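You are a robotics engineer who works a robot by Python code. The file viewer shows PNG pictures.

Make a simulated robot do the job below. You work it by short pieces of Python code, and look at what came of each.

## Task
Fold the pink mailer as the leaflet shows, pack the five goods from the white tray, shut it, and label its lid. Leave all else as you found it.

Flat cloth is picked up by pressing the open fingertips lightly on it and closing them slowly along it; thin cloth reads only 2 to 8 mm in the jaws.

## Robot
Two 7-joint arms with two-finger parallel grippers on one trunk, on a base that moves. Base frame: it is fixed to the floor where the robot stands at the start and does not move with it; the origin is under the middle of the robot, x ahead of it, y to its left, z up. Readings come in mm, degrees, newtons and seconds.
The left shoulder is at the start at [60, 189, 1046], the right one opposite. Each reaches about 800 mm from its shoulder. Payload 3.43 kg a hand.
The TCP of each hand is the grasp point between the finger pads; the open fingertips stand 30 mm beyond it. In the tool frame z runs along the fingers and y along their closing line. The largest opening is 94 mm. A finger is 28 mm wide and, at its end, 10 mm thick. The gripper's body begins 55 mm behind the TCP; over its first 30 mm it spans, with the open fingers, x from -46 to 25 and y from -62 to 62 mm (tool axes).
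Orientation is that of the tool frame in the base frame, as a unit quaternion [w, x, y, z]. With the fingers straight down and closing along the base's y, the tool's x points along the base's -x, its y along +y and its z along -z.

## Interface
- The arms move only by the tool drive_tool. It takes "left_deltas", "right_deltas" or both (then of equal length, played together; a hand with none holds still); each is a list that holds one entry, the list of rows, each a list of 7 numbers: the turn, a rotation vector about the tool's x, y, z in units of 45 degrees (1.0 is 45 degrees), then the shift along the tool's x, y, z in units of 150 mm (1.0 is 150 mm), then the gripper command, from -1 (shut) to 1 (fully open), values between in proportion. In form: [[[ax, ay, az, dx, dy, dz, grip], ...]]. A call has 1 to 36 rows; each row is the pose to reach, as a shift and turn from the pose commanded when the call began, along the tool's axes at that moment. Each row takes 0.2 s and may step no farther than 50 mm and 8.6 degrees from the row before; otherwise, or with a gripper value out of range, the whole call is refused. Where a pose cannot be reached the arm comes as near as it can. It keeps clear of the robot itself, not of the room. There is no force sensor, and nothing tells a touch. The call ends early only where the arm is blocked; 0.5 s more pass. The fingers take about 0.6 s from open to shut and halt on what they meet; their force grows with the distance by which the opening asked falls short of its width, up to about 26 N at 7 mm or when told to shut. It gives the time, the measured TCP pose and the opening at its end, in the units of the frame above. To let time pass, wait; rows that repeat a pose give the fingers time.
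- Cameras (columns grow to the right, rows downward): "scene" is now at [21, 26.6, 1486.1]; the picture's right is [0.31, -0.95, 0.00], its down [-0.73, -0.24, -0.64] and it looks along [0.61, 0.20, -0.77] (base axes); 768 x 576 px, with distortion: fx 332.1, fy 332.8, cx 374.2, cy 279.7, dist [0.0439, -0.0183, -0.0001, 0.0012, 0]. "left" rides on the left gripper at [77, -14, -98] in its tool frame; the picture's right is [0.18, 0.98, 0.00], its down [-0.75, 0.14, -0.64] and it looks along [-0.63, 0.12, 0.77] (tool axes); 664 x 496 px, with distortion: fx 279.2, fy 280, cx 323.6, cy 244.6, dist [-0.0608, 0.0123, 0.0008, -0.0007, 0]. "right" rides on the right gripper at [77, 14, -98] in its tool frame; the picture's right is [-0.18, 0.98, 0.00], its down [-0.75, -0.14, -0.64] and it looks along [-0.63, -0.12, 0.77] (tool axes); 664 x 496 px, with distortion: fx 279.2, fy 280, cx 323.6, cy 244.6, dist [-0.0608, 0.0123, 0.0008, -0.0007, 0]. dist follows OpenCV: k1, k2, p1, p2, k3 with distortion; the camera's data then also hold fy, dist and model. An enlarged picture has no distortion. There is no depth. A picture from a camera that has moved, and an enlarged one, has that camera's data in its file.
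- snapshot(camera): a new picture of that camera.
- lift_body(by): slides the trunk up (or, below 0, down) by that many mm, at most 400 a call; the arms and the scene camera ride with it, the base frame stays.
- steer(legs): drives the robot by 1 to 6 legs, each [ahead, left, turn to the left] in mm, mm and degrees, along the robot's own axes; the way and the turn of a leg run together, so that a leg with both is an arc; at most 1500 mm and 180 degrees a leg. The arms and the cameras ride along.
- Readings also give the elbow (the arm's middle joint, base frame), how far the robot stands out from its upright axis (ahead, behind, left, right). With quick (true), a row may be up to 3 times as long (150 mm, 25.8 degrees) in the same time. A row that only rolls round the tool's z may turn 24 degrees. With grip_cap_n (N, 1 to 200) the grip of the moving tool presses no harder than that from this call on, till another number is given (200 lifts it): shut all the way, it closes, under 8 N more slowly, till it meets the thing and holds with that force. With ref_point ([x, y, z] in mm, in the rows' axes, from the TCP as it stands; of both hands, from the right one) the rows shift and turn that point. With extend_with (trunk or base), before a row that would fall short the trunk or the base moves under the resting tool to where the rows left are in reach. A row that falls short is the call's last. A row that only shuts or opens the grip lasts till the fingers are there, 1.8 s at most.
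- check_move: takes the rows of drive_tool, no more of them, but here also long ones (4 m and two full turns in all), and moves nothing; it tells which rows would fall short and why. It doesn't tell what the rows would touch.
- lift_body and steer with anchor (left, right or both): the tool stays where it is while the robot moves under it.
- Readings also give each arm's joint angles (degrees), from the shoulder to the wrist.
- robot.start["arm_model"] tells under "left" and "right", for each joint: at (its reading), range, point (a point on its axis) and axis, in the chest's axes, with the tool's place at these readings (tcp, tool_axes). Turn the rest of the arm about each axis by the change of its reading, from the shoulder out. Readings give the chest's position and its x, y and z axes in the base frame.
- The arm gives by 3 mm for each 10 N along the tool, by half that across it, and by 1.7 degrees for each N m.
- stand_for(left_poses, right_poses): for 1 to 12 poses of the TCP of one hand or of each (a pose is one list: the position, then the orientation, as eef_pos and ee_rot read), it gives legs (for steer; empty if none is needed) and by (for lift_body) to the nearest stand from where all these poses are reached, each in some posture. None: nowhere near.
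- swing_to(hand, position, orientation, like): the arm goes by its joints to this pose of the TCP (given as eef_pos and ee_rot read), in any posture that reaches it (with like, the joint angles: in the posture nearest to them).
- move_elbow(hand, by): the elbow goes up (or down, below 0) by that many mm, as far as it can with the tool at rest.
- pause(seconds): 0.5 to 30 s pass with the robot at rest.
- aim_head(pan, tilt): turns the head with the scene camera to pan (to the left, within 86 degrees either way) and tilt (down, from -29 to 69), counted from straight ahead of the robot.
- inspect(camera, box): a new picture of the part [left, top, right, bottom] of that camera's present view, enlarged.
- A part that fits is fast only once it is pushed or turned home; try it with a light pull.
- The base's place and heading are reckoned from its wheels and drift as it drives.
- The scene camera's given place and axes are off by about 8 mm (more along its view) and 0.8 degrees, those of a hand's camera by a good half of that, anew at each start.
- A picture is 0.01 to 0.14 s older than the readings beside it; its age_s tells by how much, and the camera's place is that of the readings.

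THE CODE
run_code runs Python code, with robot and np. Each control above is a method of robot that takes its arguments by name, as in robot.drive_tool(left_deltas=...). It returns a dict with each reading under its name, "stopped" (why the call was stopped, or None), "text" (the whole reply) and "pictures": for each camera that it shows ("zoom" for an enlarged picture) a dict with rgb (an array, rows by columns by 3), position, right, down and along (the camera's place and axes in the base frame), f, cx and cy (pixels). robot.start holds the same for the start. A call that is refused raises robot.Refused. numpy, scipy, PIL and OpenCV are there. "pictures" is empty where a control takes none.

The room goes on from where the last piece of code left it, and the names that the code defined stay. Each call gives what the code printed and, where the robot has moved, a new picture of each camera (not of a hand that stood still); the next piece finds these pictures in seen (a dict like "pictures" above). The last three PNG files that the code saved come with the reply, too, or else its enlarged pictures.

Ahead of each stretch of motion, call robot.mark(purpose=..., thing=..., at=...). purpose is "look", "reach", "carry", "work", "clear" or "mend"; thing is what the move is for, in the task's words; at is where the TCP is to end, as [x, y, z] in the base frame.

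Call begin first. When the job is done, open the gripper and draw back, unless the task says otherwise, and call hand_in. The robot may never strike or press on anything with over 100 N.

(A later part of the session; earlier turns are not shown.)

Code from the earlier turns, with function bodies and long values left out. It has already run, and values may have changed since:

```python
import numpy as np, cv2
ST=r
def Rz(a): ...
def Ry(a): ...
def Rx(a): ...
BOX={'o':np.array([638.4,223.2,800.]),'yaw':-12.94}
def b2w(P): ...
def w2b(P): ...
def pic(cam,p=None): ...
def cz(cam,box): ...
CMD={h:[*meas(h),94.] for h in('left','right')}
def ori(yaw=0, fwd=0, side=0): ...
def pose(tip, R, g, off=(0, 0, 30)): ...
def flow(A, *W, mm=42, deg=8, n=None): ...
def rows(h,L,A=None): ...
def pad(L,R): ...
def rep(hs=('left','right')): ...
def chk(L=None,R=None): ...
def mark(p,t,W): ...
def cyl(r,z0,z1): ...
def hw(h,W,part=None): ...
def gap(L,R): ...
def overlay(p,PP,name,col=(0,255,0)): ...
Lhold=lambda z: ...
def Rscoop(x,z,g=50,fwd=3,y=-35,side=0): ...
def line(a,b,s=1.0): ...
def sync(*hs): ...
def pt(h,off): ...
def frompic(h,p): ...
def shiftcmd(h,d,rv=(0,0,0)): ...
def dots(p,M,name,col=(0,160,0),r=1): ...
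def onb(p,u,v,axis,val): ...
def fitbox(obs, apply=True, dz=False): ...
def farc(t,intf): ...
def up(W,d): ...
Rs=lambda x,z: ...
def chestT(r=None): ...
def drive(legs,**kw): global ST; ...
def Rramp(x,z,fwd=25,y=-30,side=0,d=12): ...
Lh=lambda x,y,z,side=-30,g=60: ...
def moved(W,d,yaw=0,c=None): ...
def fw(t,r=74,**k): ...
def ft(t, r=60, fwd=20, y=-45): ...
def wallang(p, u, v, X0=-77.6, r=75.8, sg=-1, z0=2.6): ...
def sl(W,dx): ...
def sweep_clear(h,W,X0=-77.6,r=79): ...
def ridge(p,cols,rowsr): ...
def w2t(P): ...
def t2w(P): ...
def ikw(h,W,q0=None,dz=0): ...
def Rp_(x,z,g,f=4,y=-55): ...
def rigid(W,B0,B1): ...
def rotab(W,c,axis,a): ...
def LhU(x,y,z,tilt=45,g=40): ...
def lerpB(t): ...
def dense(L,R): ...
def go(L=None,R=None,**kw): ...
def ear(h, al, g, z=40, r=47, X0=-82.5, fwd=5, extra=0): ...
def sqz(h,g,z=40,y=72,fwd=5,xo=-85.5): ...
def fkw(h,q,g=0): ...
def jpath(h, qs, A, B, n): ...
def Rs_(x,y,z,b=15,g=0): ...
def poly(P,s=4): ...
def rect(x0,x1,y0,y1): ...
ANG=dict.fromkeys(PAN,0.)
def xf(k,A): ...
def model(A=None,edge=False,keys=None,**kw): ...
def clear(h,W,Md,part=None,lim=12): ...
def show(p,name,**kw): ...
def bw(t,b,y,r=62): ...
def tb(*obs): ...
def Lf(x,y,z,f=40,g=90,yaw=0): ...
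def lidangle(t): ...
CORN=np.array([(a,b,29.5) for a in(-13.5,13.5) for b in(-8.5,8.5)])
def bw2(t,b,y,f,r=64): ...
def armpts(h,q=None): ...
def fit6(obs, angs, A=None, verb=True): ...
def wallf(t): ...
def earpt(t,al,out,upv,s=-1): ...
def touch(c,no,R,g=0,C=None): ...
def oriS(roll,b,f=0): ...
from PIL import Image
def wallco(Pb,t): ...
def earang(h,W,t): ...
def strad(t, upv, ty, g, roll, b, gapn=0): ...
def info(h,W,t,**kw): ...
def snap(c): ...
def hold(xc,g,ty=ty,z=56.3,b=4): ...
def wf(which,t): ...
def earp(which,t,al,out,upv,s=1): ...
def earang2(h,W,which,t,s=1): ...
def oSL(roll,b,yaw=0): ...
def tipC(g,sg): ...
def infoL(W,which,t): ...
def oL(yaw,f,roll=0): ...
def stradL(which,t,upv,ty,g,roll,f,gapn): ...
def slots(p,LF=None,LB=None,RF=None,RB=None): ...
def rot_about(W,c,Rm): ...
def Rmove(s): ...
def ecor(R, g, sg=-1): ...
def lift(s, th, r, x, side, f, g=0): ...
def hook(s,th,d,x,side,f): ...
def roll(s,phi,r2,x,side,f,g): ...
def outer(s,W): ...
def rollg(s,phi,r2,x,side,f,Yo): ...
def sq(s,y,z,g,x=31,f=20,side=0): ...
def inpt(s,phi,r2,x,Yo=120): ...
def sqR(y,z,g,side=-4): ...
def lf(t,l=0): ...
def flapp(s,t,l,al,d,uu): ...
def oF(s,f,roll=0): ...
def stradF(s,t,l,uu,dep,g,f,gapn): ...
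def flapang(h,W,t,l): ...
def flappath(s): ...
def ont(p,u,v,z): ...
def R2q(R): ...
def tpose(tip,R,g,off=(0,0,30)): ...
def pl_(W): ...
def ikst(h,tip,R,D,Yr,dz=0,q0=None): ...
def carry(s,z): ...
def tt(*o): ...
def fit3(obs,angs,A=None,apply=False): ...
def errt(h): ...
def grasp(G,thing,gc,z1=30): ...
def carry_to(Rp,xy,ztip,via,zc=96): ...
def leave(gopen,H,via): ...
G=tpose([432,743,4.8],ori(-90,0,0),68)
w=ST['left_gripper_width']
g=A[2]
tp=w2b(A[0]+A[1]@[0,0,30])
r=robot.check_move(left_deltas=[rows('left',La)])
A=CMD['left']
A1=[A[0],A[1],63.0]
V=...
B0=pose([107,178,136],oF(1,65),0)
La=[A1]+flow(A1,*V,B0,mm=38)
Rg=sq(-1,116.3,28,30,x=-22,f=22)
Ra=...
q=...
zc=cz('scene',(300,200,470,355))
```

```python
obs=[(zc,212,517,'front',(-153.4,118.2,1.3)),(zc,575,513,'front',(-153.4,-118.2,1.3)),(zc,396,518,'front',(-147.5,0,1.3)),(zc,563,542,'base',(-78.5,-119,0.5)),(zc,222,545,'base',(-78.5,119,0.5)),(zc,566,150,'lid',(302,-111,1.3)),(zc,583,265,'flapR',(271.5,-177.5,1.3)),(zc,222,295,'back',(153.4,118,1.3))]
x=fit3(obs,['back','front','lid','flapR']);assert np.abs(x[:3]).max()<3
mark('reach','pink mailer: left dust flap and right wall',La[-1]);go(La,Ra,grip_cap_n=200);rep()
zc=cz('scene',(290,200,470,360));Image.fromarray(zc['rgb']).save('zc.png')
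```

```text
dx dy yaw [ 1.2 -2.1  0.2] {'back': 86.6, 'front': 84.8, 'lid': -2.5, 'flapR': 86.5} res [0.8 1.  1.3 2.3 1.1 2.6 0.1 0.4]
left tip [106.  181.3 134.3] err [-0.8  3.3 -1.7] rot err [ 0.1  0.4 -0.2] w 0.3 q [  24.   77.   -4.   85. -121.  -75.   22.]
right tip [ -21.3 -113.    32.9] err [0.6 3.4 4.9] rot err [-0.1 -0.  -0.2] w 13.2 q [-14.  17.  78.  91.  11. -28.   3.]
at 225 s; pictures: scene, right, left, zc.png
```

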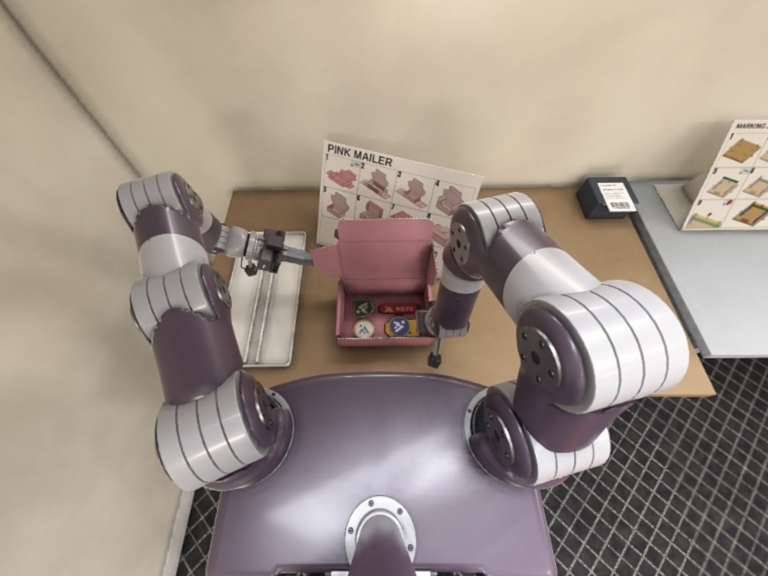

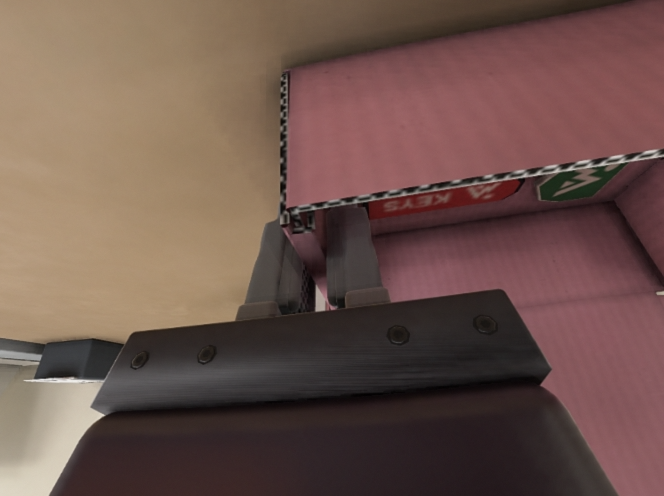

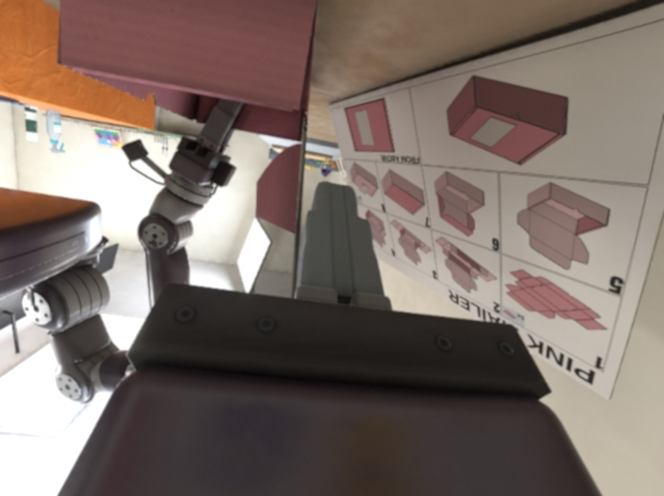

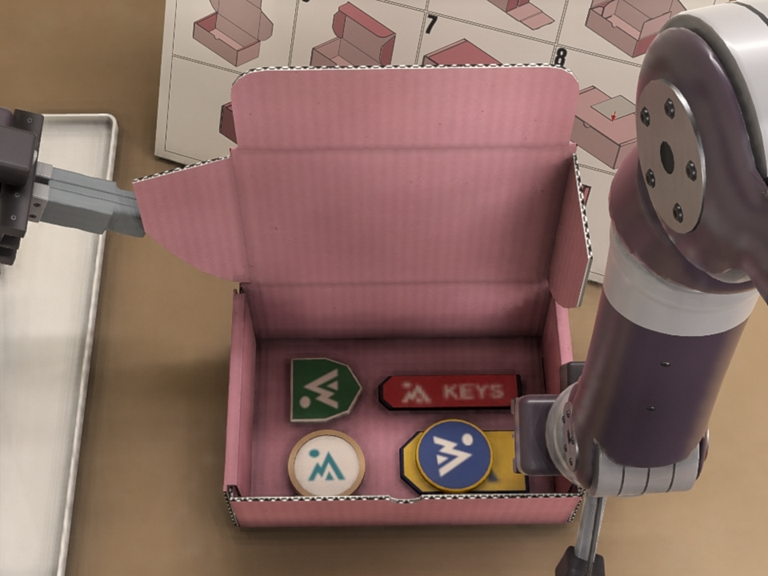

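```python
pr=pic('right');pl=pic('left')
z5=cz('right',(255,180,375,270));Image.fromarray(z5['rgb']).save('z5.png')
obs=[(zc,232,499,'front',(-153.4,118.2,1.3)),(zc,405,500,'front',(-147.5,0,1.3)),(zc,241,527,'base',(-78.5,119,0.5)),(zc,573,143,'lid',(302,-111,1.3)),(zc,231,149,'lid',(302,111,1.3)),(zc,589,256,'flapR',(271.5,-177.5,1.3)),(zc,241,283,'back',(153.4,118,1.3)),(zc,133,181,'flapL',(271.5,177.5,1.3)),(pr,288,209,'front',(-153.4,-118.2,1.3)),(pr,289,69,'base',(-78.5,-119,0.8)),(pl,305,140,'back',(153.4,118,1.3))]
x=fit3(obs[:-1],['back','front','lid','flapR'],apply=True)
e=errt('left');CMD['left'][0]=CMD['left'][0]+e;rep()
K=[]
for t,al,g,d,uu,f in[(90,20,0,54,68,66),(90,48,14,52,72,70),(89,72,42,48,88,75)]:
    c,no=flapp(1,t,0,al,d,uu);K.append(touch(c,no,oF(1,f),g,tipC(g,-1) if g else CORN))
K+=[stradF(1,83,0,116,-12,56,80,3),stradF(1,83,0,128,20,52,80,3)]
SQ=[stradF(1,84,0,129,21,38,80,1),stradF(1,85,0,129,21,22,80,0.5),stradF(1,85.5,0,129,21,8,80,0),stradF(1,85.5,0,129,21,5,80,0)];SQ[-1][2]=0
La=flow(CMD['left'],*K,mm=19)+SQ
q=np.array(ST['left_joint angles'])
for W in La:
    q,e=ikw('left',W,q);fa=flapang('left',W,87,0);print(fa,round(W[2]),clear('left',W,model(back=86,lid=0,flapL=fa[0] if fa else 0),'b',20),w2b(W[0]+W[1]@[0,0,30]).round(0),q.round(0))
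chk(La,None)
```

```text
dx dy yaw [2.2 2.8 0.1] {'back': 86.0, 'front': 84.8, 'lid': -1.5, 'flapR': 86.4} res [1.4 0.8 0.7 2.4 1.3 0.4 1.  0.1 0.5 0.8]
left tip [104.  178.4 134.3] err [0. 0. 0.] rot err [ 0.1  0.4 -0.2] w 0.3 q [  24.   77.   -4.   85. -121.  -75.   22.]
right tip [ -23.7 -115.7   32.9] err [0.6 3.4 4.9] rot err [-0.1 -0.  -0.2] w 13.2 q [-14.  17.  78.  91.  11. -28.   3.]
(11, 57, 68) 0 {} [ 85. 173. 133.] [  24.   75.   -3.   89. -120.  -74.   17.]
(28, 57, 67) 0 {} [ 70. 168. 133.] [  24.   74.   -1.   93. -119.  -73.   14.]
(52, 58, 69) 13 {} [ 57. 153. 136.] [  24.   74.    0.   95. -117.  -74.   11.]
(67, 54, 79) 31 {} [ 62. 137. 145.] [  22.   75.    0.   94. -114.  -77.   11.]
(75, 52, 96) 46 {} [ 69. 129. 160.] [  21.   75.   -0.   93. -113.  -81.   14.]
(77, 50, 118) 55 {} [ 76. 126. 180.] [  21.   75.   -1.   92. -113.  -85.   20.]
(90, 36, 127) 54 {} [ 78. 115. 189.] [  19.   74.   -1.   93. -112.  -85.   21.]
(122, 39, 127) 52 {} [ 79.  93. 193.] [  16.   72.   -1.   95. -109.  -84.   20.]
(132, 33, 131) 38 {} [ 81.  92. 193.] [  16.   72.   -1.   95. -109.  -84.   19.]
(151, 25, 130) 22 {} [ 85.  92. 193.] [  16.   73.   -1.   94. -108.  -84.   19.]
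(179, 20, 122) 8 {} [ 90.  92. 192.] [  16.   73.   -2.   93. -108.  -85.   19.]
(177, 21, 129) 0 {} [ 91.  92. 192.] [  16.   73.   -2.   93. -108.  -85.   20.]
12 rows: every row is in reach
at 225 s; pictures: scene, z5.png
```

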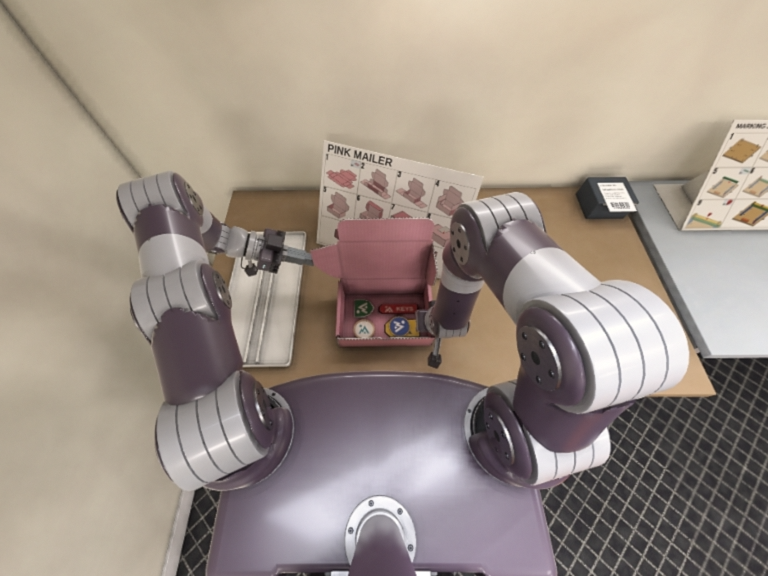

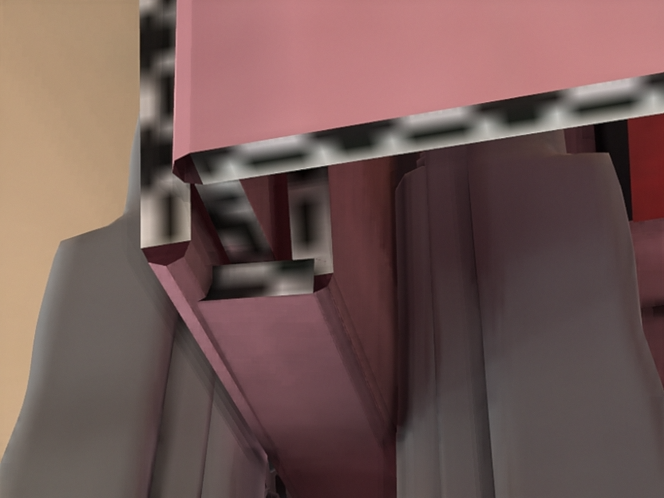

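```python
mark('work','pink mailer: fold in the left dust flap',La[-1]);go(La,None);rep()
zc=cz('scene',(290,200,470,360));Image.fromarray(zc['rgb']).save('zc.png')
z5=cz('left',(250,120,430,255));Image.fromarray(z5['rgb']).save('z5.png')
```

```text
left tip [ 93.7  92.6 193.6] err [2.4 0.2 1.5] rot err [-0.2  0.3 -0.2] w 3.5 q [  16.   72.   -1.   92. -108.  -85.   21.]
right tip [ -23.8 -115.5   32.7] err [0.5 3.3 4.7] rot err [ 0.6 -0.1 -0.3] w 13.3 q [-14.  17.  79.  91.   9. -28.   4.]
at 228 s; pictures: scene, left, zc.png, z5.png
```

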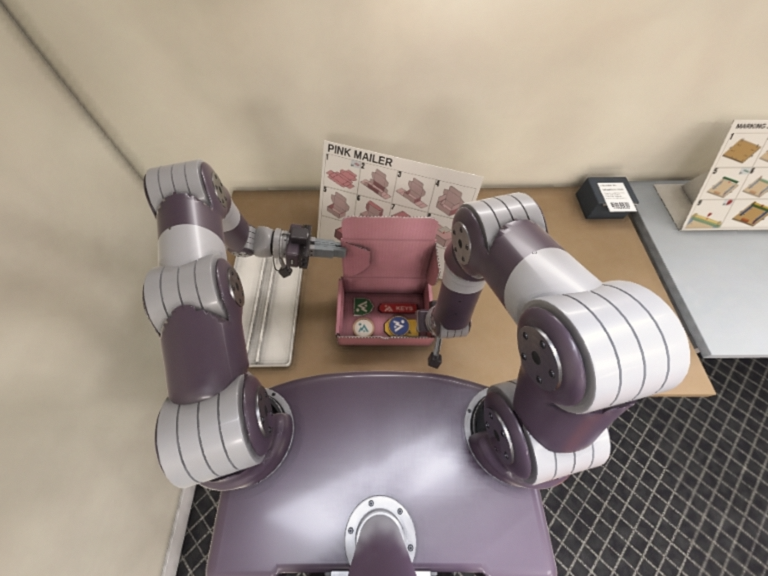

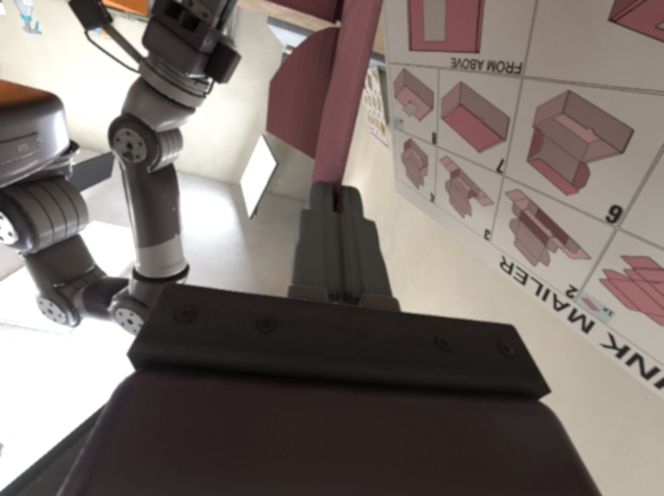

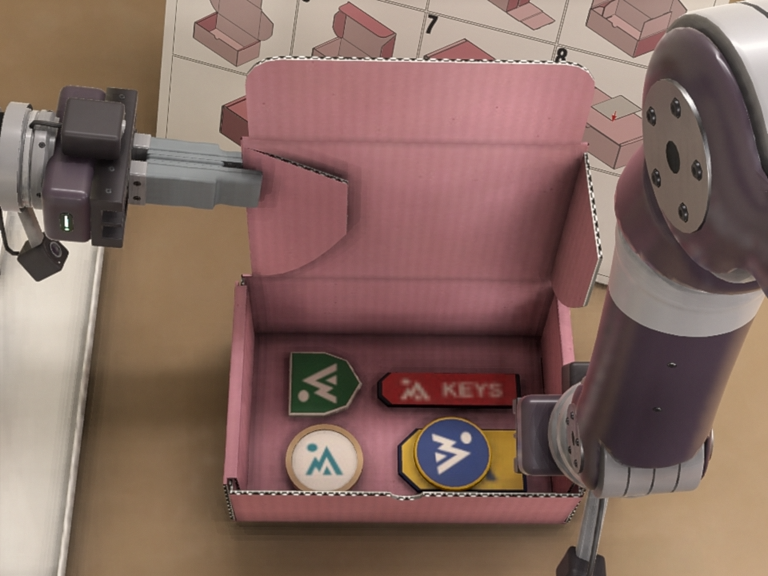

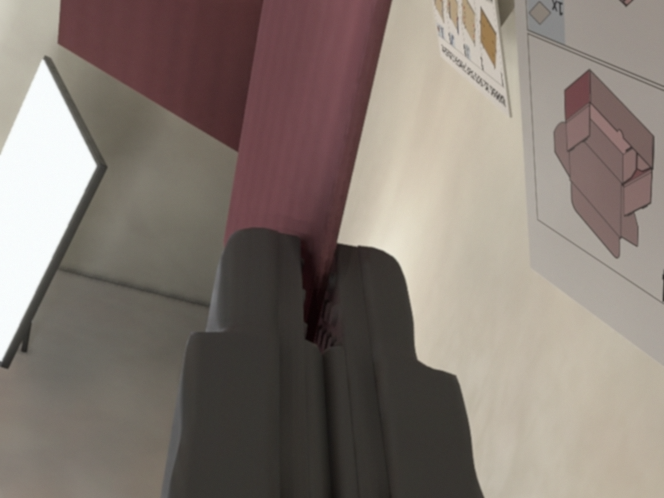

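```python
pl=pic('left');pr=snap('right')
obs=[(zc,231,492,'front',(-153.4,118.2,1.3)),(zc,405,496,'front',(-147.5,0,1.3)),(zc,236,521,'base',(-78.5,119,0.5)),(zc,587,143,'lid',(302,-111,1.3)),(zc,243,139,'lid',(302,111,1.3)),(zc,600,260,'flapR',(271.5,-177.5,1.3)),(zc,243,276,'back',(153.4,118,1.3)),(zc,348,180,'flapL',(271.5,177.5,1.3)),(zc,254,333,'base',(76.3,114,2.6)),(zc,567,522,'base',(-78.5,-119,0.5)),(z5,58,44,'flapR',(217,-178,1.3))]
Image.fromarray(pr['rgb']).save('r.png')
x=fit6(obs[:-1],['back','front','flapR','flapL'],dict(ANG,flapL=170,lid=0))
print(pt('left',(-14,0,30)),pt('left',(14,0,30)))
```

```text
dx dy yaw pitch roll dz [-0.4  0.8 -0.6  3.1  2.   4.5] {'back': 87.3, 'front': 81.3, 'flapR': 85.7, 'flapL': 174.9} res [0.7 1.8 0.9 2.1 0.6 1.9 0.5 1.7 0.3 1.2]
[ 94.87  90.19 207.34] [ 92.58  94.98 179.85]
at 228 s; pictures: r.png
```

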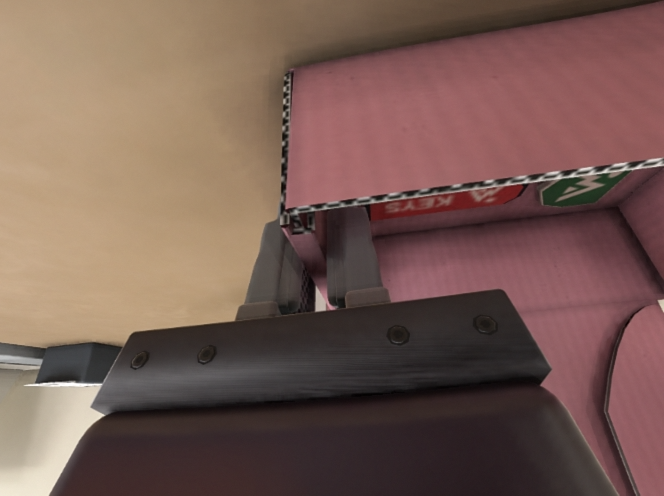

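```python
def lidp(th,hx=76.8):
    a=np.radians(th);return np.array([hx,0,77.3]),np.array([-np.cos(a),0,np.sin(a)]),np.array([np.sin(a),0,np.cos(a)])   # hinge, along, outer normal
def tuckp(th,tau,r,y):
    H,u,no=lidp(th);_,d,n2=lidp(th-tau);return H+148.4*u+r*d+1.3*n2+[0,y,0],n2
for R,nm in[(ori(90,0,0),'v90'),(ori(0,0,0),'v0'),(ori(90,-15,0),'b15'),(ori(90,0,25),'s25')]:
    for tau,dz in[(-15,0),(0,0),(50,0),(100,0),(-15,100),(100,100)]:
        c,no=tuckp(32,tau,45,50);W=touch(c,no,R,0);q,e=ikw('right',W,[-40,20,30,120,0,10,-50],dz=dz)
        print(nm,tau,dz,w2b(W[0]+W[1]@[0,0,30]).round(0),q.round(0),round(e,1))
```

```text
v90 -15 0 [-70.  63. 189.] [-44.  21.  23. 112.   0.  23. -47.] 0.0
v90 0 0 [-78.  37. 180.] [-41.  19.  25. 116.   0.  19. -50.] 0.0
v90 50 0 [-101.   37.  143.] [-44.  23.  30. 117.   0.  11. -47.] 0.0
v90 100 0 [-76.  37. 114.] [-41.  30.  30. 111.   0.   9. -50.] 0.0
v90 -15 100 [-70.  63. 189.] [-44.  36.  29. 105.   0.  10. -47.] 0.0
v90 100 100 [-76.  37. 114.] [-41.  47.  34. 100.  -1.  -1. -49.] 0.0
v0 -15 0 [-65.  58. 189.] [-42.  21.  23. 112.   0.  24.  42.] 0.0
v0 0 0 [-73.  59. 180.] [-43.  22.  24. 113.   0.  21.  43.] 0.0
v0 50 0 [-106.   59.  143.] [-47.  24.  29. 115.   0.  12.  47.] 0.0
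v0 100 0 [-81.  59. 114.] [-44.  31.  29. 109.   0.  11.  44.] 0.0
v0 -15 100 [-65.  58. 189.] [-42.  36.  29. 105.   0.  10.  42.] 0.0
v0 100 100 [-81.  59. 114.] [-44.  52.  26. 102.  47.   0.  -3.] 0.0
b15 -15 0 [-71.  64. 187.] [-37.  29.  20. 102.  14.  41. -64.] 0.0
b15 0 0 [-78.  36. 178.] [-35.  27.  23. 106.  14.  37. -68.] 0.0
b15 50 0 [-101.   36.  145.] [-37.  29.  27. 107.  18.  30. -70.] 0.0
b15 100 0 [-75.  36. 116.] [-34.  36.  26. 101.  17.  30. -72.] 0.0
b15 -15 100 [-71.  64. 187.] [-37.  43.  26.  95.  18.  30. -70.] 0.0
b15 100 100 [-75.  36. 116.] [-34.  51.  32.  89.  22.  22. -78.] 0.0
s25 -15 0 [-70.  62. 195.] [ -28.  -14.   72.   94.   56.   27. -112.] 0.0
s25 0 0 [-78.  62. 186.] [ -29.  -16.   77.   92.   57.   26. -113.] 0.0
s25 50 0 [-101.   62.  149.] [ -31.  -17.   86.   89.   69.   23. -124.] 0.0
s25 100 0 [-76.  62. 120.] [-29.  39.  18. 127. -56. -27.  -6.] 0.0
s25 -15 100 [-70.  62. 195.] [-28.  42.  20. 122. -53. -28. -10.] 0.0
s25 100 100 [-76.  62. 120.] [ -29.   15.   94.   59.   91.   22. -151.] 0.0
at 228 s; pictures: none, as the robot has not moved
```

```python
sync('left');L0=CMD['left'];Rb=Rz(BOX['yaw'])
Lu=[rot_about(L0,b2w(np.array([0,-120,0.])),Rb@Rx(-a)@Rb.T) for a in(1.0,2.0)]
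L1=Lu[-1];tp=w2b(L1[0]+L1[1]@[0,0,30]);print('pinch',tp.round(1))
hx0=tp[0]-(tp[2]-77.2)/np.tan(np.radians(85.5));print('hinge x',hx0)
def Lat(th):
    a=94.5-th;W=rot_about(L1,b2w(np.array([hx0,0,77.2])),Rb@Ry(-a)@Rb.T);return up(W,((76.8-hx0)*min(1,a/14),0,-0.3))
Lr=[Lat(t) for t in(91,86,80,73,66,59,52,45,39,34.5,32)]
R0=CMD['right'];Rt=ori(90,0,25)
c,no=tuckp(32,-14,45,52);Rpre=touch(c,no,Rt,0)
Ra=[sq(-1,116.3-3,32,0,x=-23,f=22),sq(-1,116,33,30,x=-23,f=22),sq(-1,117,62,30,x=-25,f=22),sq(-1,122,100,28,x=-28,f=21)]
Ra[0]=up(R0,(0,0,3));Ra[1]=[up(R0,(0,0,4.5))[0],R0[1],30.0]
Ra+=flow(Ra[-1],pose([-45,-185,150],Rz(20)@ori(0,24,0),12),pose([-70,-175,215],Rz(55)@ori(0,27,0),0),pose([-76,-60,228],Rz(80)@ori(0,26,0),0),Rpre,mm=40)
La=Lu+[L1]*2+Lr
La2,Ra2,n=pad(La,Ra);th=[94.5]*4+[91,86,80,73,66,59,52,45,39,34.5,32]+[32]*30
ql=np.array(ST['left_joint angles']);qr=np.array(ST['right_joint angles'])
for i in range(n):
    Md=model(back=min(90.5,85.5+(94.5-th[i])*0.4),lid=180-th[i]-min(90.5,85.5+(94.5-th[i])*0.4),flapL=174,flapR=86)
    ql,e=ikw('left',La2[i],ql);qr,e2=ikw('right',Ra2[i],qr)
    print(th[i],'L',clear('left',La2[i],{k:v for k,v in Md.items() if k not in('lid','flapL','tuck')},None,20),ql.round(0),'R',clear('right',Ra2[i],Md,None,25),qr.round(0))
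print(gap(La,Ra));chk(La,Ra)
```

```text
pinch [ 93.7  99.2 186.1]
hinge x 85.16018924072361
94.5 L {} [  16.   74.   -1.   90. -108.  -86.   20.] R {'base': 24, 'front': 24, 'efR': 1, 'ebR': 19, 'outR': 1, 'strR': 1, 'inR': 1} [-13.  18.  79.  90.  10. -28.   3.]
94.5 L {} [  17.   76.   -1.   89. -109.  -87.   20.] R {'efR': 14, 'ebR': 24, 'outR': 14, 'strR': 9, 'inR': 9} [-13.  17.  78.  91.  10. -28.   3.]
94.5 L {} [  17.   76.   -1.   89. -109.  -87.   20.] R {'efR': 14, 'outR': 12, 'strR': 11, 'inR': 11} [-14.  11.  76.  97.  11. -26.   2.]
94.5 L {} [  17.   76.   -1.   89. -109.  -87.   20.] R {'efR': 22, 'outR': 19, 'strR': 15, 'inR': 15} [-12.   3.  71. 106.  12. -21.  -0.]
91 L {} [  17.   75.    0.   91. -109.  -87.   15.] R {} [  0.  -1.  69. 112.  -8. -22.   0.]
86 L {} [  18.   73.    2.   94. -108.  -86.    7.] R {} [ 12.  -1.  63. 118. -27. -23.   0.]
80 L {} [  18.   71.    4.   97. -108.  -85.   -2.] R {} [ 18.  -0.  56. 124. -41. -24.   1.]
73 L {} [  19.   70.    6.  100. -107.  -84.  -13.] R {} [ 21.   1.  49. 129. -54. -24.   2.]
66 L {} [  20.   70.    7.  101. -107.  -83.  -23.] R {} [ 25.   4.  40. 134. -67. -25.   5.]
59 L {} [  21.   70.    9.  103. -107.  -83.  -33.] R {} [ 27.   6.  32. 138. -80. -25.   9.]
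52 L {} [  22.   71.   11.  103. -106.  -82.  -43.] R {} [ 28.   9.  26. 140. -92. -26.  12.]
45 L {} [  23.   72.   13.  103. -106.  -82.  -52.] R {} [  25.   10.   22.  141. -100.  -27.   15.]
39 L {} [  24.   73.   14.  102. -106.  -82.  -60.] R {} [  16.   10.   20.  142. -101.  -27.   18.]
34.5 L {} [  24.   75.   15.  101. -106.  -82.  -66.] R {} [   5.   10.   19.  142. -100.  -26.   21.]
32 L {} [  24.   75.   15.  101. -106.  -82.  -69.] R {} [ -5.  11.  18. 140. -99. -25.  24.]
32 L {} [  24.   75.   15.  101. -106.  -82.  -69.] R {} [-14.  13.  19. 137. -94. -24.  26.]
32 L {} [  24.   75.   15.  101. -106.  -82.  -69.] R {'tuck': 22} [-22.  16.  20. 133. -90. -23.  26.]
32 L {} [  24.   75.   15.  101. -106.  -82.  -69.] R {'tuck': 11} [-29.  21.  20. 127. -87. -22.  28.]
[199. 200. 195. 197. 228. 253. 262. 269. 273. 271. 270. 261. 230. 193. 161. 129.  96.  66.]
18 rows: every row is in reach
at 228 s; pictures: scene
```

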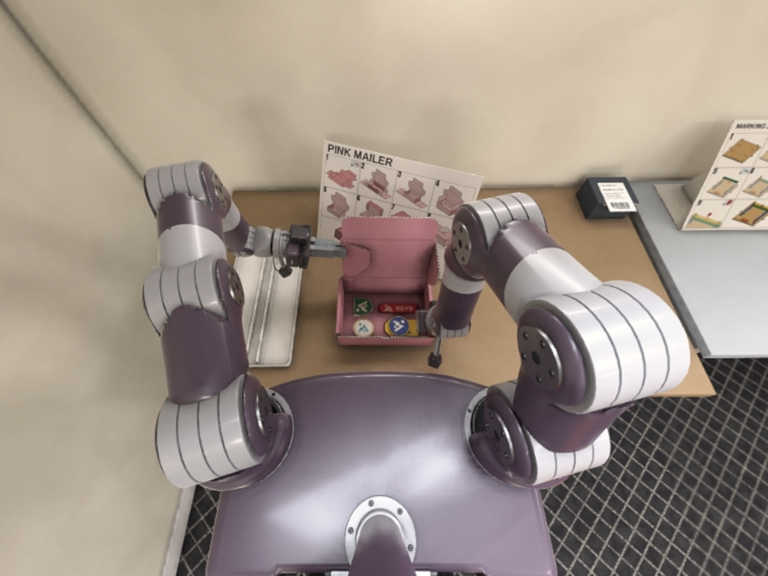

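```python
mark('work','pink mailer: lower the lid',La[-1]);go(La,Ra);rep()
zc=cz('scene',(290,230,470,375));Image.fromarray(zc['rgb']).save('zc.png')
```

```text
left tip [-16.7  99.  135.1] err [-0.9 -0.2  0.4] rot err [ 0.1 -0.5  0. ] w 3.2 q [  24.   73.   17.  101. -106.  -82.  -69.]
right tip [-73.1  62.4 193.6] err [-2.3 -2.  -0.9] rot err [-0.1 -0.2  0.3] w 0.0 q [-29.  17.  24. 126. -90. -22.  31.]
at 232 s; pictures: scene, right, left, zc.png
```

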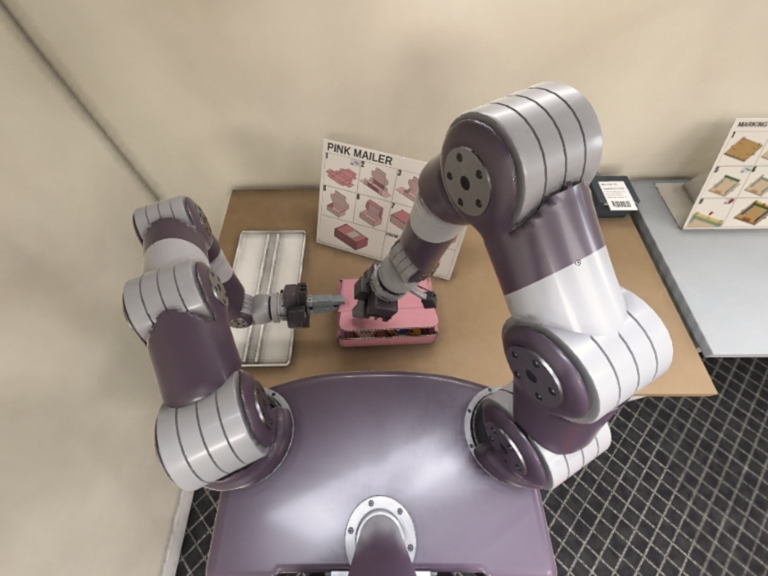

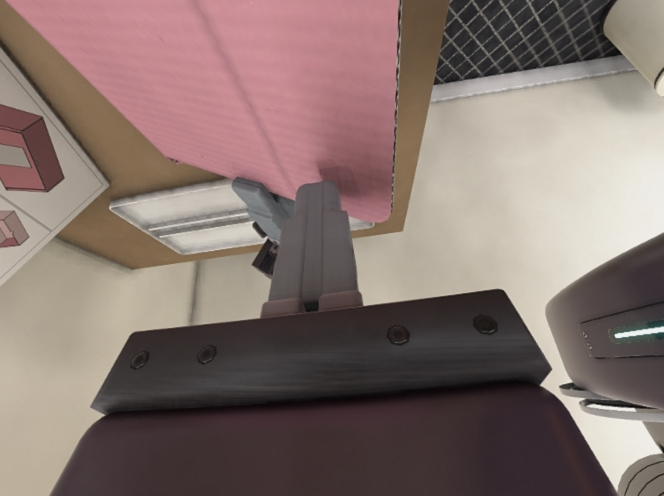

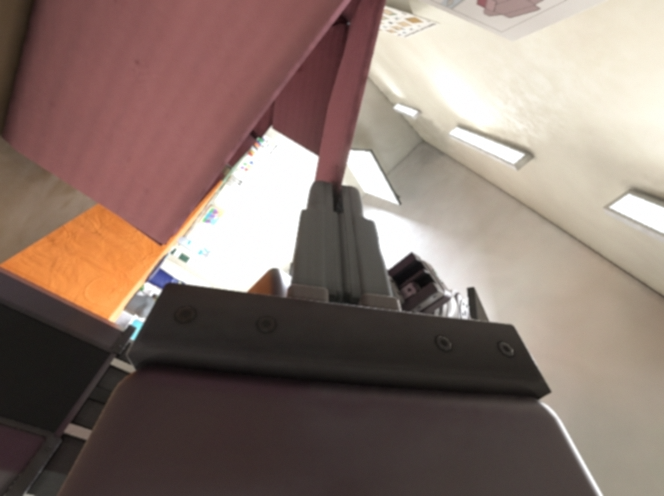

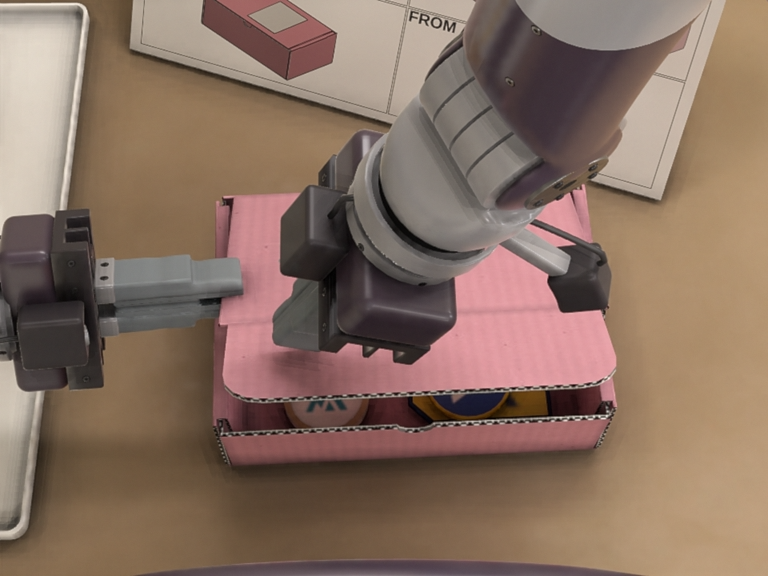

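```python
pl=pic('left');pr=pic('right')
obs=[(zc,219,435,'front',(-153.4,118.2,1.3)),(zc,611,416,'front',(-153.4,-118.2,1.3)),(zc,415,429,'front',(-147.5,0,1.3)),(zc,232,466,'base',(-78.5,119,0.5)),(zc,594,449,'base',(-78.5,-119,0.5)),(zc,221,197,'back',(153.4,118,1.3)),(zc,584,186,'back',(153.4,-118,1.3)),(zc,219,324,'lid',(302,111,0)),(zc,261,400,'tuck',(372,88,1.3)),(zc,583,387,'tuck',(372,-88,1.3)),(pl,163,245,'outL',(-77.7,198.6,0)),(pl,3,138,'base',(-77.7,120,0.5))]
x=fit3(obs,['back','front','lid','tuck'],dict(ANG,back=91,lid=57,tuck=0),apply=True)
print('theta',180-ANG['back']-ANG['lid']);rep()
ANG.update(flapL=174,flapR=88);show(pr,'o.png')
Rk,t=xf('lid',ANG);print('crease',(Rk@np.array([302,0,1.3])+t).round(1),'hinge',(Rk@np.array([153.6,0,1.3])+t).round(1))
```

```text
dx dy yaw [-0.3 -2.3  1.5] {'back': 87.9, 'front': 85.6, 'lid': 61.1, 'tuck': -0.3} res [1.1 1.3 0.4 0.8 1.8 1.9 4.1 0.6 2.7 4.9 1.4 0.7]
theta 30.974438567411696
left tip [-13.7 101.7 135.1] err [-0.9 -0.2  0.4] rot err [ 0.1 -0.5  0. ] w 3.2 q [  24.   73.   17.  101. -106.  -82.  -69.]
right tip [-71.1  66.6 193.6] err [-2.4 -2.  -0.9] rot err [-0.1 -0.2  0.3] w 0.0 q [-29.  17.  24. 126. -90. -22.  31.]
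crease [-46.9   0.  153.6] hinge [80.3  0.  77.3]
at 232 s; pictures: o.png
```

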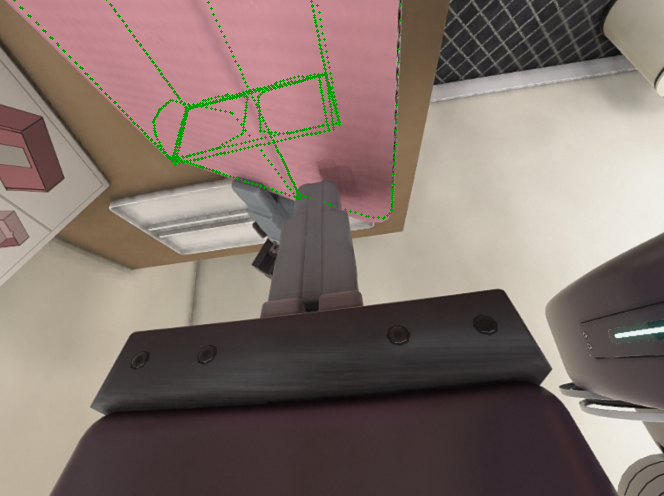

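```python
def lidp(th,hx=80.0):
    a=np.radians(th);return np.array([hx,0,77.3]),np.array([-np.cos(a),0,np.sin(a)]),np.array([np.sin(a),0,np.cos(a)])
CMD['right'][0]=CMD['right'][0]+errt('right')
def tuckW(th,tau,r=45,y=58):
    c,no=tuckp(th,tau,r,y);R=ori(90,0,25)
    # lowest corner of the tip on the side that faces the tuck
    C=np.array([[14,yy,30] for yy in(-10,10)]);c0=C[np.argmin(C@R.T@no)];return pose(c-[0,12,0],R,0,c0)
Ra=flow(CMD['right'],*[tuckW(31,t) for t in(4,20,38,56,74,88,100)],mm=11)
for W in Ra: print(w2b(W[0]+W[1]@[0,0,30]).round(0),clear('right',W,model(keys=['front']),None,30))
print(gap(None,Ra));chk(None,Ra)
mark('work','pink mailer: fold in the tuck',Ra[-1]);go(None,Ra);rep()
zc=cz('scene',(290,230,470,375));Image.fromarray(zc['rgb']).save('zc.png')
pl=snap('left');Image.fromarray(pl['rgb']).save('l.png')
```

```text
[-75.  60. 186.] {}
[-78.  59. 177.] {}
[-83.  59. 168.] {}
[-93.  59. 162.] {}
[-102.   59.  157.] {}
[-101.   59.  148.] {}
[-97.  59. 138.] {}
[-91.  59. 130.] {}
[-83.  59. 123.] {}
[-75.  59. 118.] {}
[67. 65. 64. 70. 74. 70. 65. 59. 53. 46.]
10 rows: every row is in reach
left tip [-12.  100.2 133.5] err [ 0.7 -1.7 -1. ] rot err [ 0.5 -0.9  0.3] w 3.2 q [  24.   73.   17.  101. -106.  -82.  -70.]
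right tip [-73.   62.6 119.4] err [1.6 3.8 1.3] rot err [0.2 0.  0.1] w 0.0 q [-27.  21.  44. 111. -73. -24.   9.]
at 234 s; pictures: scene, right, zc.png, l.png
```

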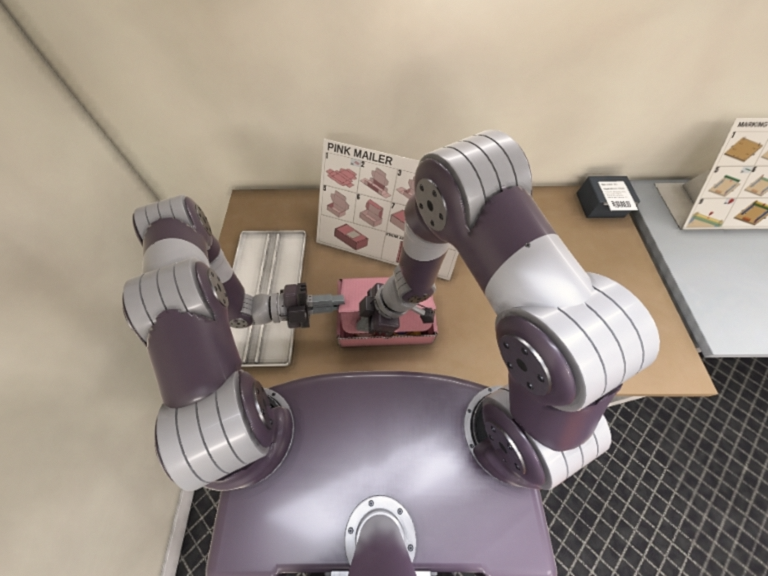

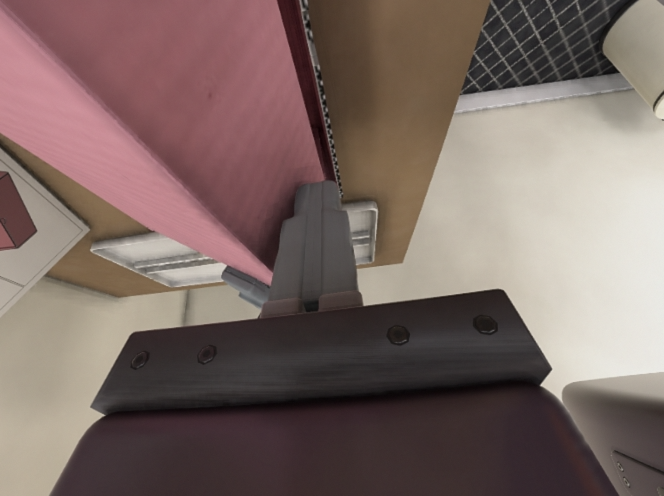

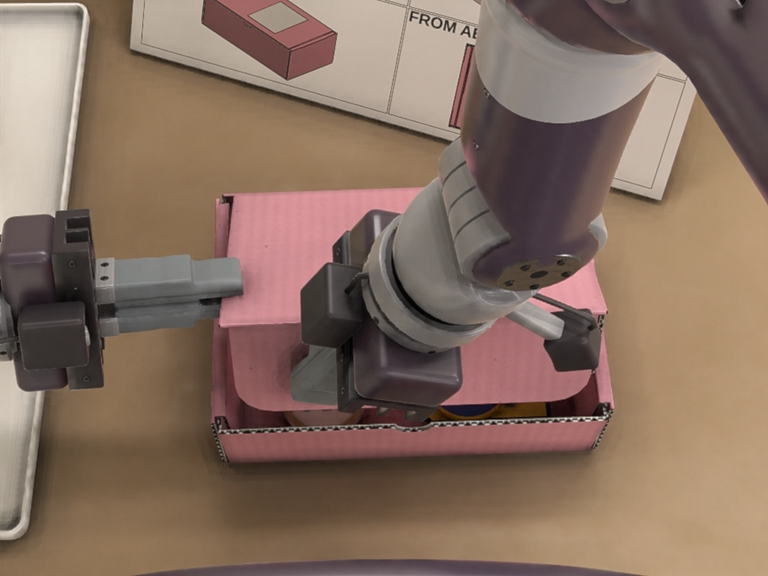

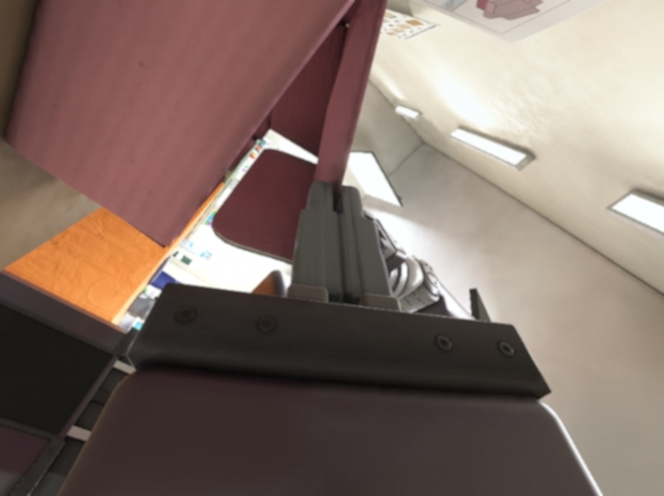

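```python
obs=[(zc,219,433,'front',(-153.4,118.2,1.3)),(zc,607,416,'front',(-153.4,-118.2,1.3)),(zc,231,464,'base',(-78.5,119,0.5)),(zc,591,449,'base',(-78.5,-119,0.5)),(zc,221,197,'back',(153.4,118,1.3)),(zc,219,325,'lid',(302,111,0)),(zc,606,312,'lid',(302,-111,0)),(zc,268,409,'tuck',(372,88,0)),(zc,560,399,'tuck',(372,-88,0)),(pl,165,247,'outL',(-77.7,198.6,0))]
x=fit3(obs,['back','front','lid','tuck'],dict(ANG,tuck=100),apply=True)
Rk,t=xf('tuck',ANG);print('theta',180-ANG['back']-ANG['lid'],'tuck tip',(Rk@np.array([372,0,0])+t).round(1))
th0=180-ANG['back']-ANG['lid'];hx=77.6+76*np.cos(np.radians(ANG['back']))
L0=CMD['left'];R0=CMD['right'];Rb=Rz(BOX['yaw']);cH=b2w(np.array([hx,0,77.3]))
angs=[2,5,8,9.8]
La=[rot_about(L0,cH,Rb@Ry(-a)@Rb.T) for a in angs]
cc=R0[0]+R0[1]@np.array([14,-10,30.])
Ra=[[R0[0]+(rot_about([cc,R0[1],0],cH,Rb@Ry(-a)@Rb.T)[0]-cc)+Rb@np.array([-0.08*a,0,0.15*a]),R0[1],0.0] for a in angs]
print([w2b(W[0]+W[1]@[14,10,30]).round(0) for W in Ra])
th1=th0-angs[-1]
def lidW(th,uu=133,y=25,dz=0):
    H,u,no=lidp(th,hx);R=ori(90,0,25);C=np.array([[14,yy,30] for yy in(-10,10)]);return pose(H+uu*u+(1.3+dz)*no+[0,y,0],R,0,C[np.argmin(C@R.T@no)])
Rb2=flow(Ra[-1],up(Ra[-1],(-7,-3,18)),up(Ra[-1],(-2,-12,52)),lidW(th1,dz=12),lidW(th1,dz=0.5),mm=20)
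Md=model(lid=ANG['lid']+angs[-1],tuck=ANG['tuck']-6)
print([clear('right',W,Md,None,9) for W in Rb2]);print(gap(La,Ra+Rb2));chk(La,Ra+Rb2)
```

```text
dx dy yaw [1.  1.7 0.1] {'back': 87.8, 'front': 85.6, 'lid': 62.2, 'tuck': 99.3} res [0.4 0.9 1.4 0.5 0.5 0.9 1.4 0.8 0.9 1.3]
theta 29.963467086806894 tuck tip [-73.9   0.   86.3]
[array([-87.,  45., 107.]), array([-88.,  45., 100.]), array([-89.,  45.,  93.]), array([-90.,  45.,  88.])]
[{}, {}, {}, {}, {}, {'lid': 2}]
[46. 46. 45. 45. 50. 57. 60. 52. 51. 48.]
10 rows: every row is in reach
at 234 s; pictures: scene
```

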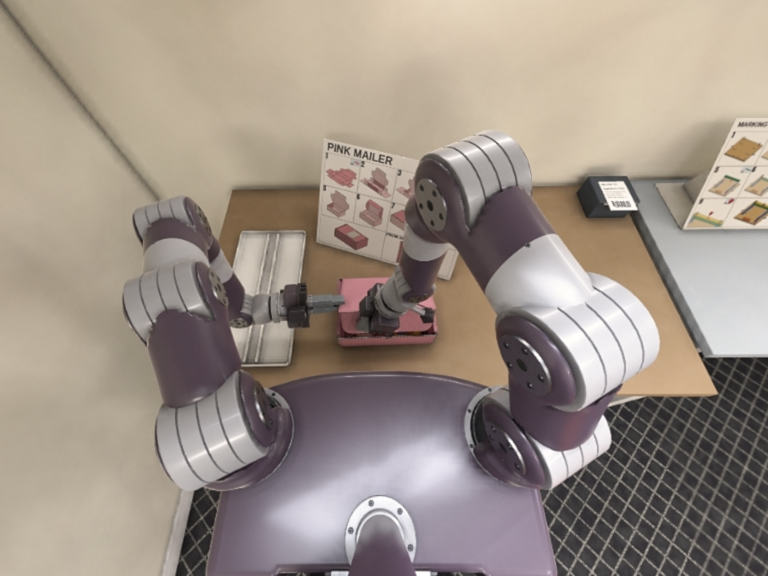

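```python
mark('work','pink mailer: tuck in the lid',Rb2[-1]);go(La,Ra+Rb2);rep()
zc=cz('scene',(290,230,470,375));Image.fromarray(zc['rgb']).save('zc.png')
```

```text
left tip [-21.2 100.1 118.1] err [ 0.7 -0.2  0.3] rot err [ 0.2 -0.3  0.1] w 3.4 q [  25.   76.   19.   98. -106.  -82.  -81.]
right tip [-32.4  40.7 133.7] err [1.3 3.  3. ] rot err [ 0.   0.  -0.1] w 0.0 q [-21.  28.  30. 114. -88. -24.  19.]
at 237 s; pictures: scene, right, left, zc.png
```

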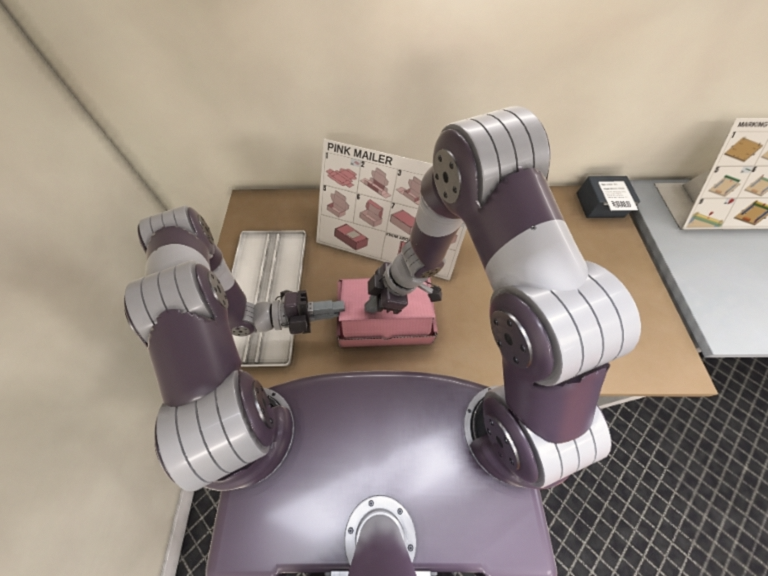

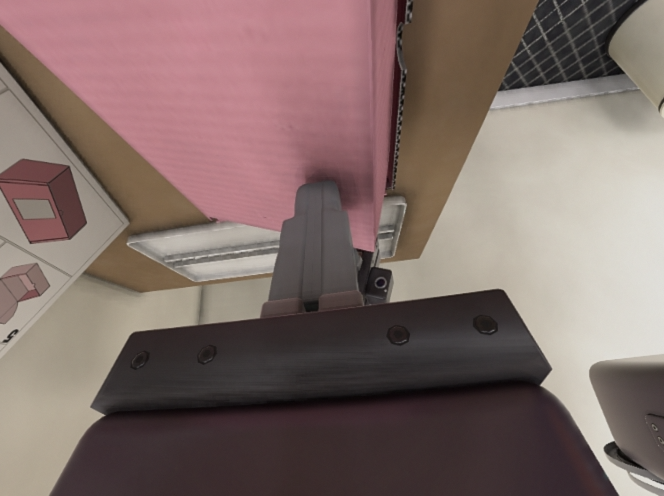

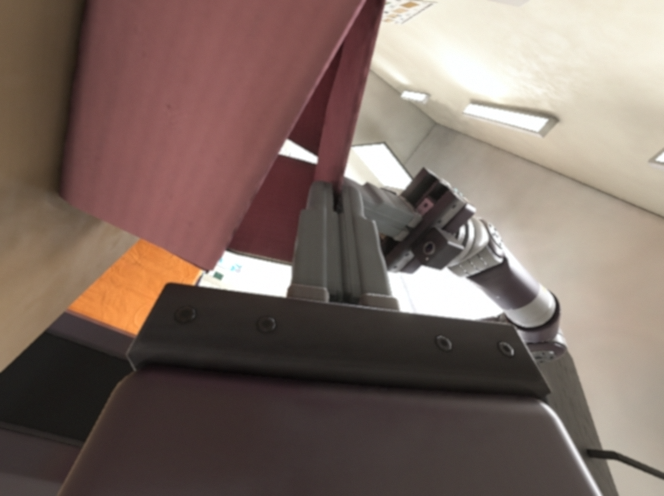

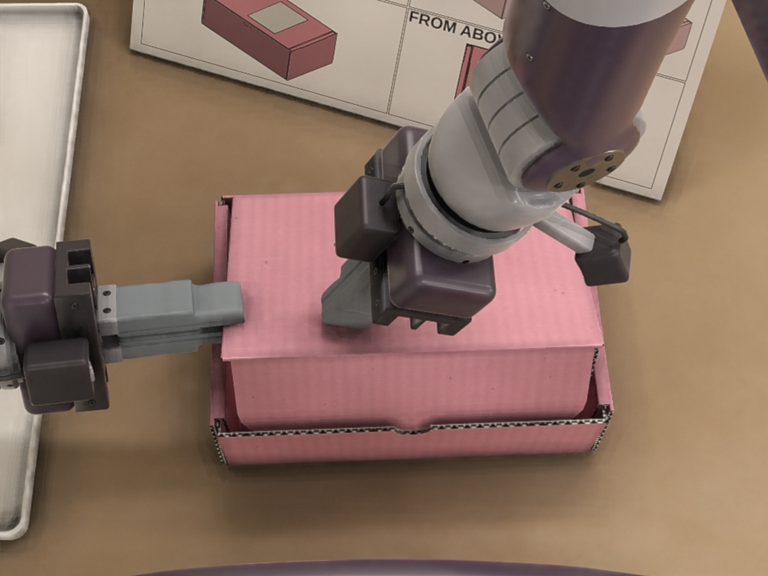

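```python
print(BOX, ANG, th1, hx)
rep()
```

```text
{'o': array([729.24, 691.01, 800.  ]), 'yaw': np.float64(-10.147848015164936)} {'base': 0.0, 'front': 85.64363916634645, 'back': 87.78895013119256, 'lid': 62.24758278200054, 'tuck': 99.34747205554183, 'efL': 90, 'ebL': 90, 'flapL': 174, 'outL': 90, 'strL': 85, 'inL': 96, 'efR': 90, 'ebR': 90, 'flapR': 88, 'outR': 90, 'strR': 84, 'inR': 97} 20.163467086806893 80.53211973383415
left tip [-21.2 100.1 118.1] err [ 0.7 -0.2  0.3] rot err [ 0.2 -0.3  0.1] w 3.4 q [  25.   76.   19.   98. -106.  -82.  -81.]
right tip [-32.4  40.7 133.7] err [1.3 3.  3. ] rot err [ 0.   0.  -0.1] w 0.0 q [-21.  28.  30. 114. -88. -24.  19.]
at 237 s; pictures: none, as the robot has not moved
```

```python
from PIL import Image
for c in ['scene','left','right']:
    p=snap(c);Image.fromarray(p['rgb']).resize((p['rgb'].shape[1]*3//2,p['rgb'].shape[0]*3//2),Image.LANCZOS).save(f'now_{c}.png')
```

```text
at 237 s; pictures: now_scene.png, now_left.png, now_right.png
```

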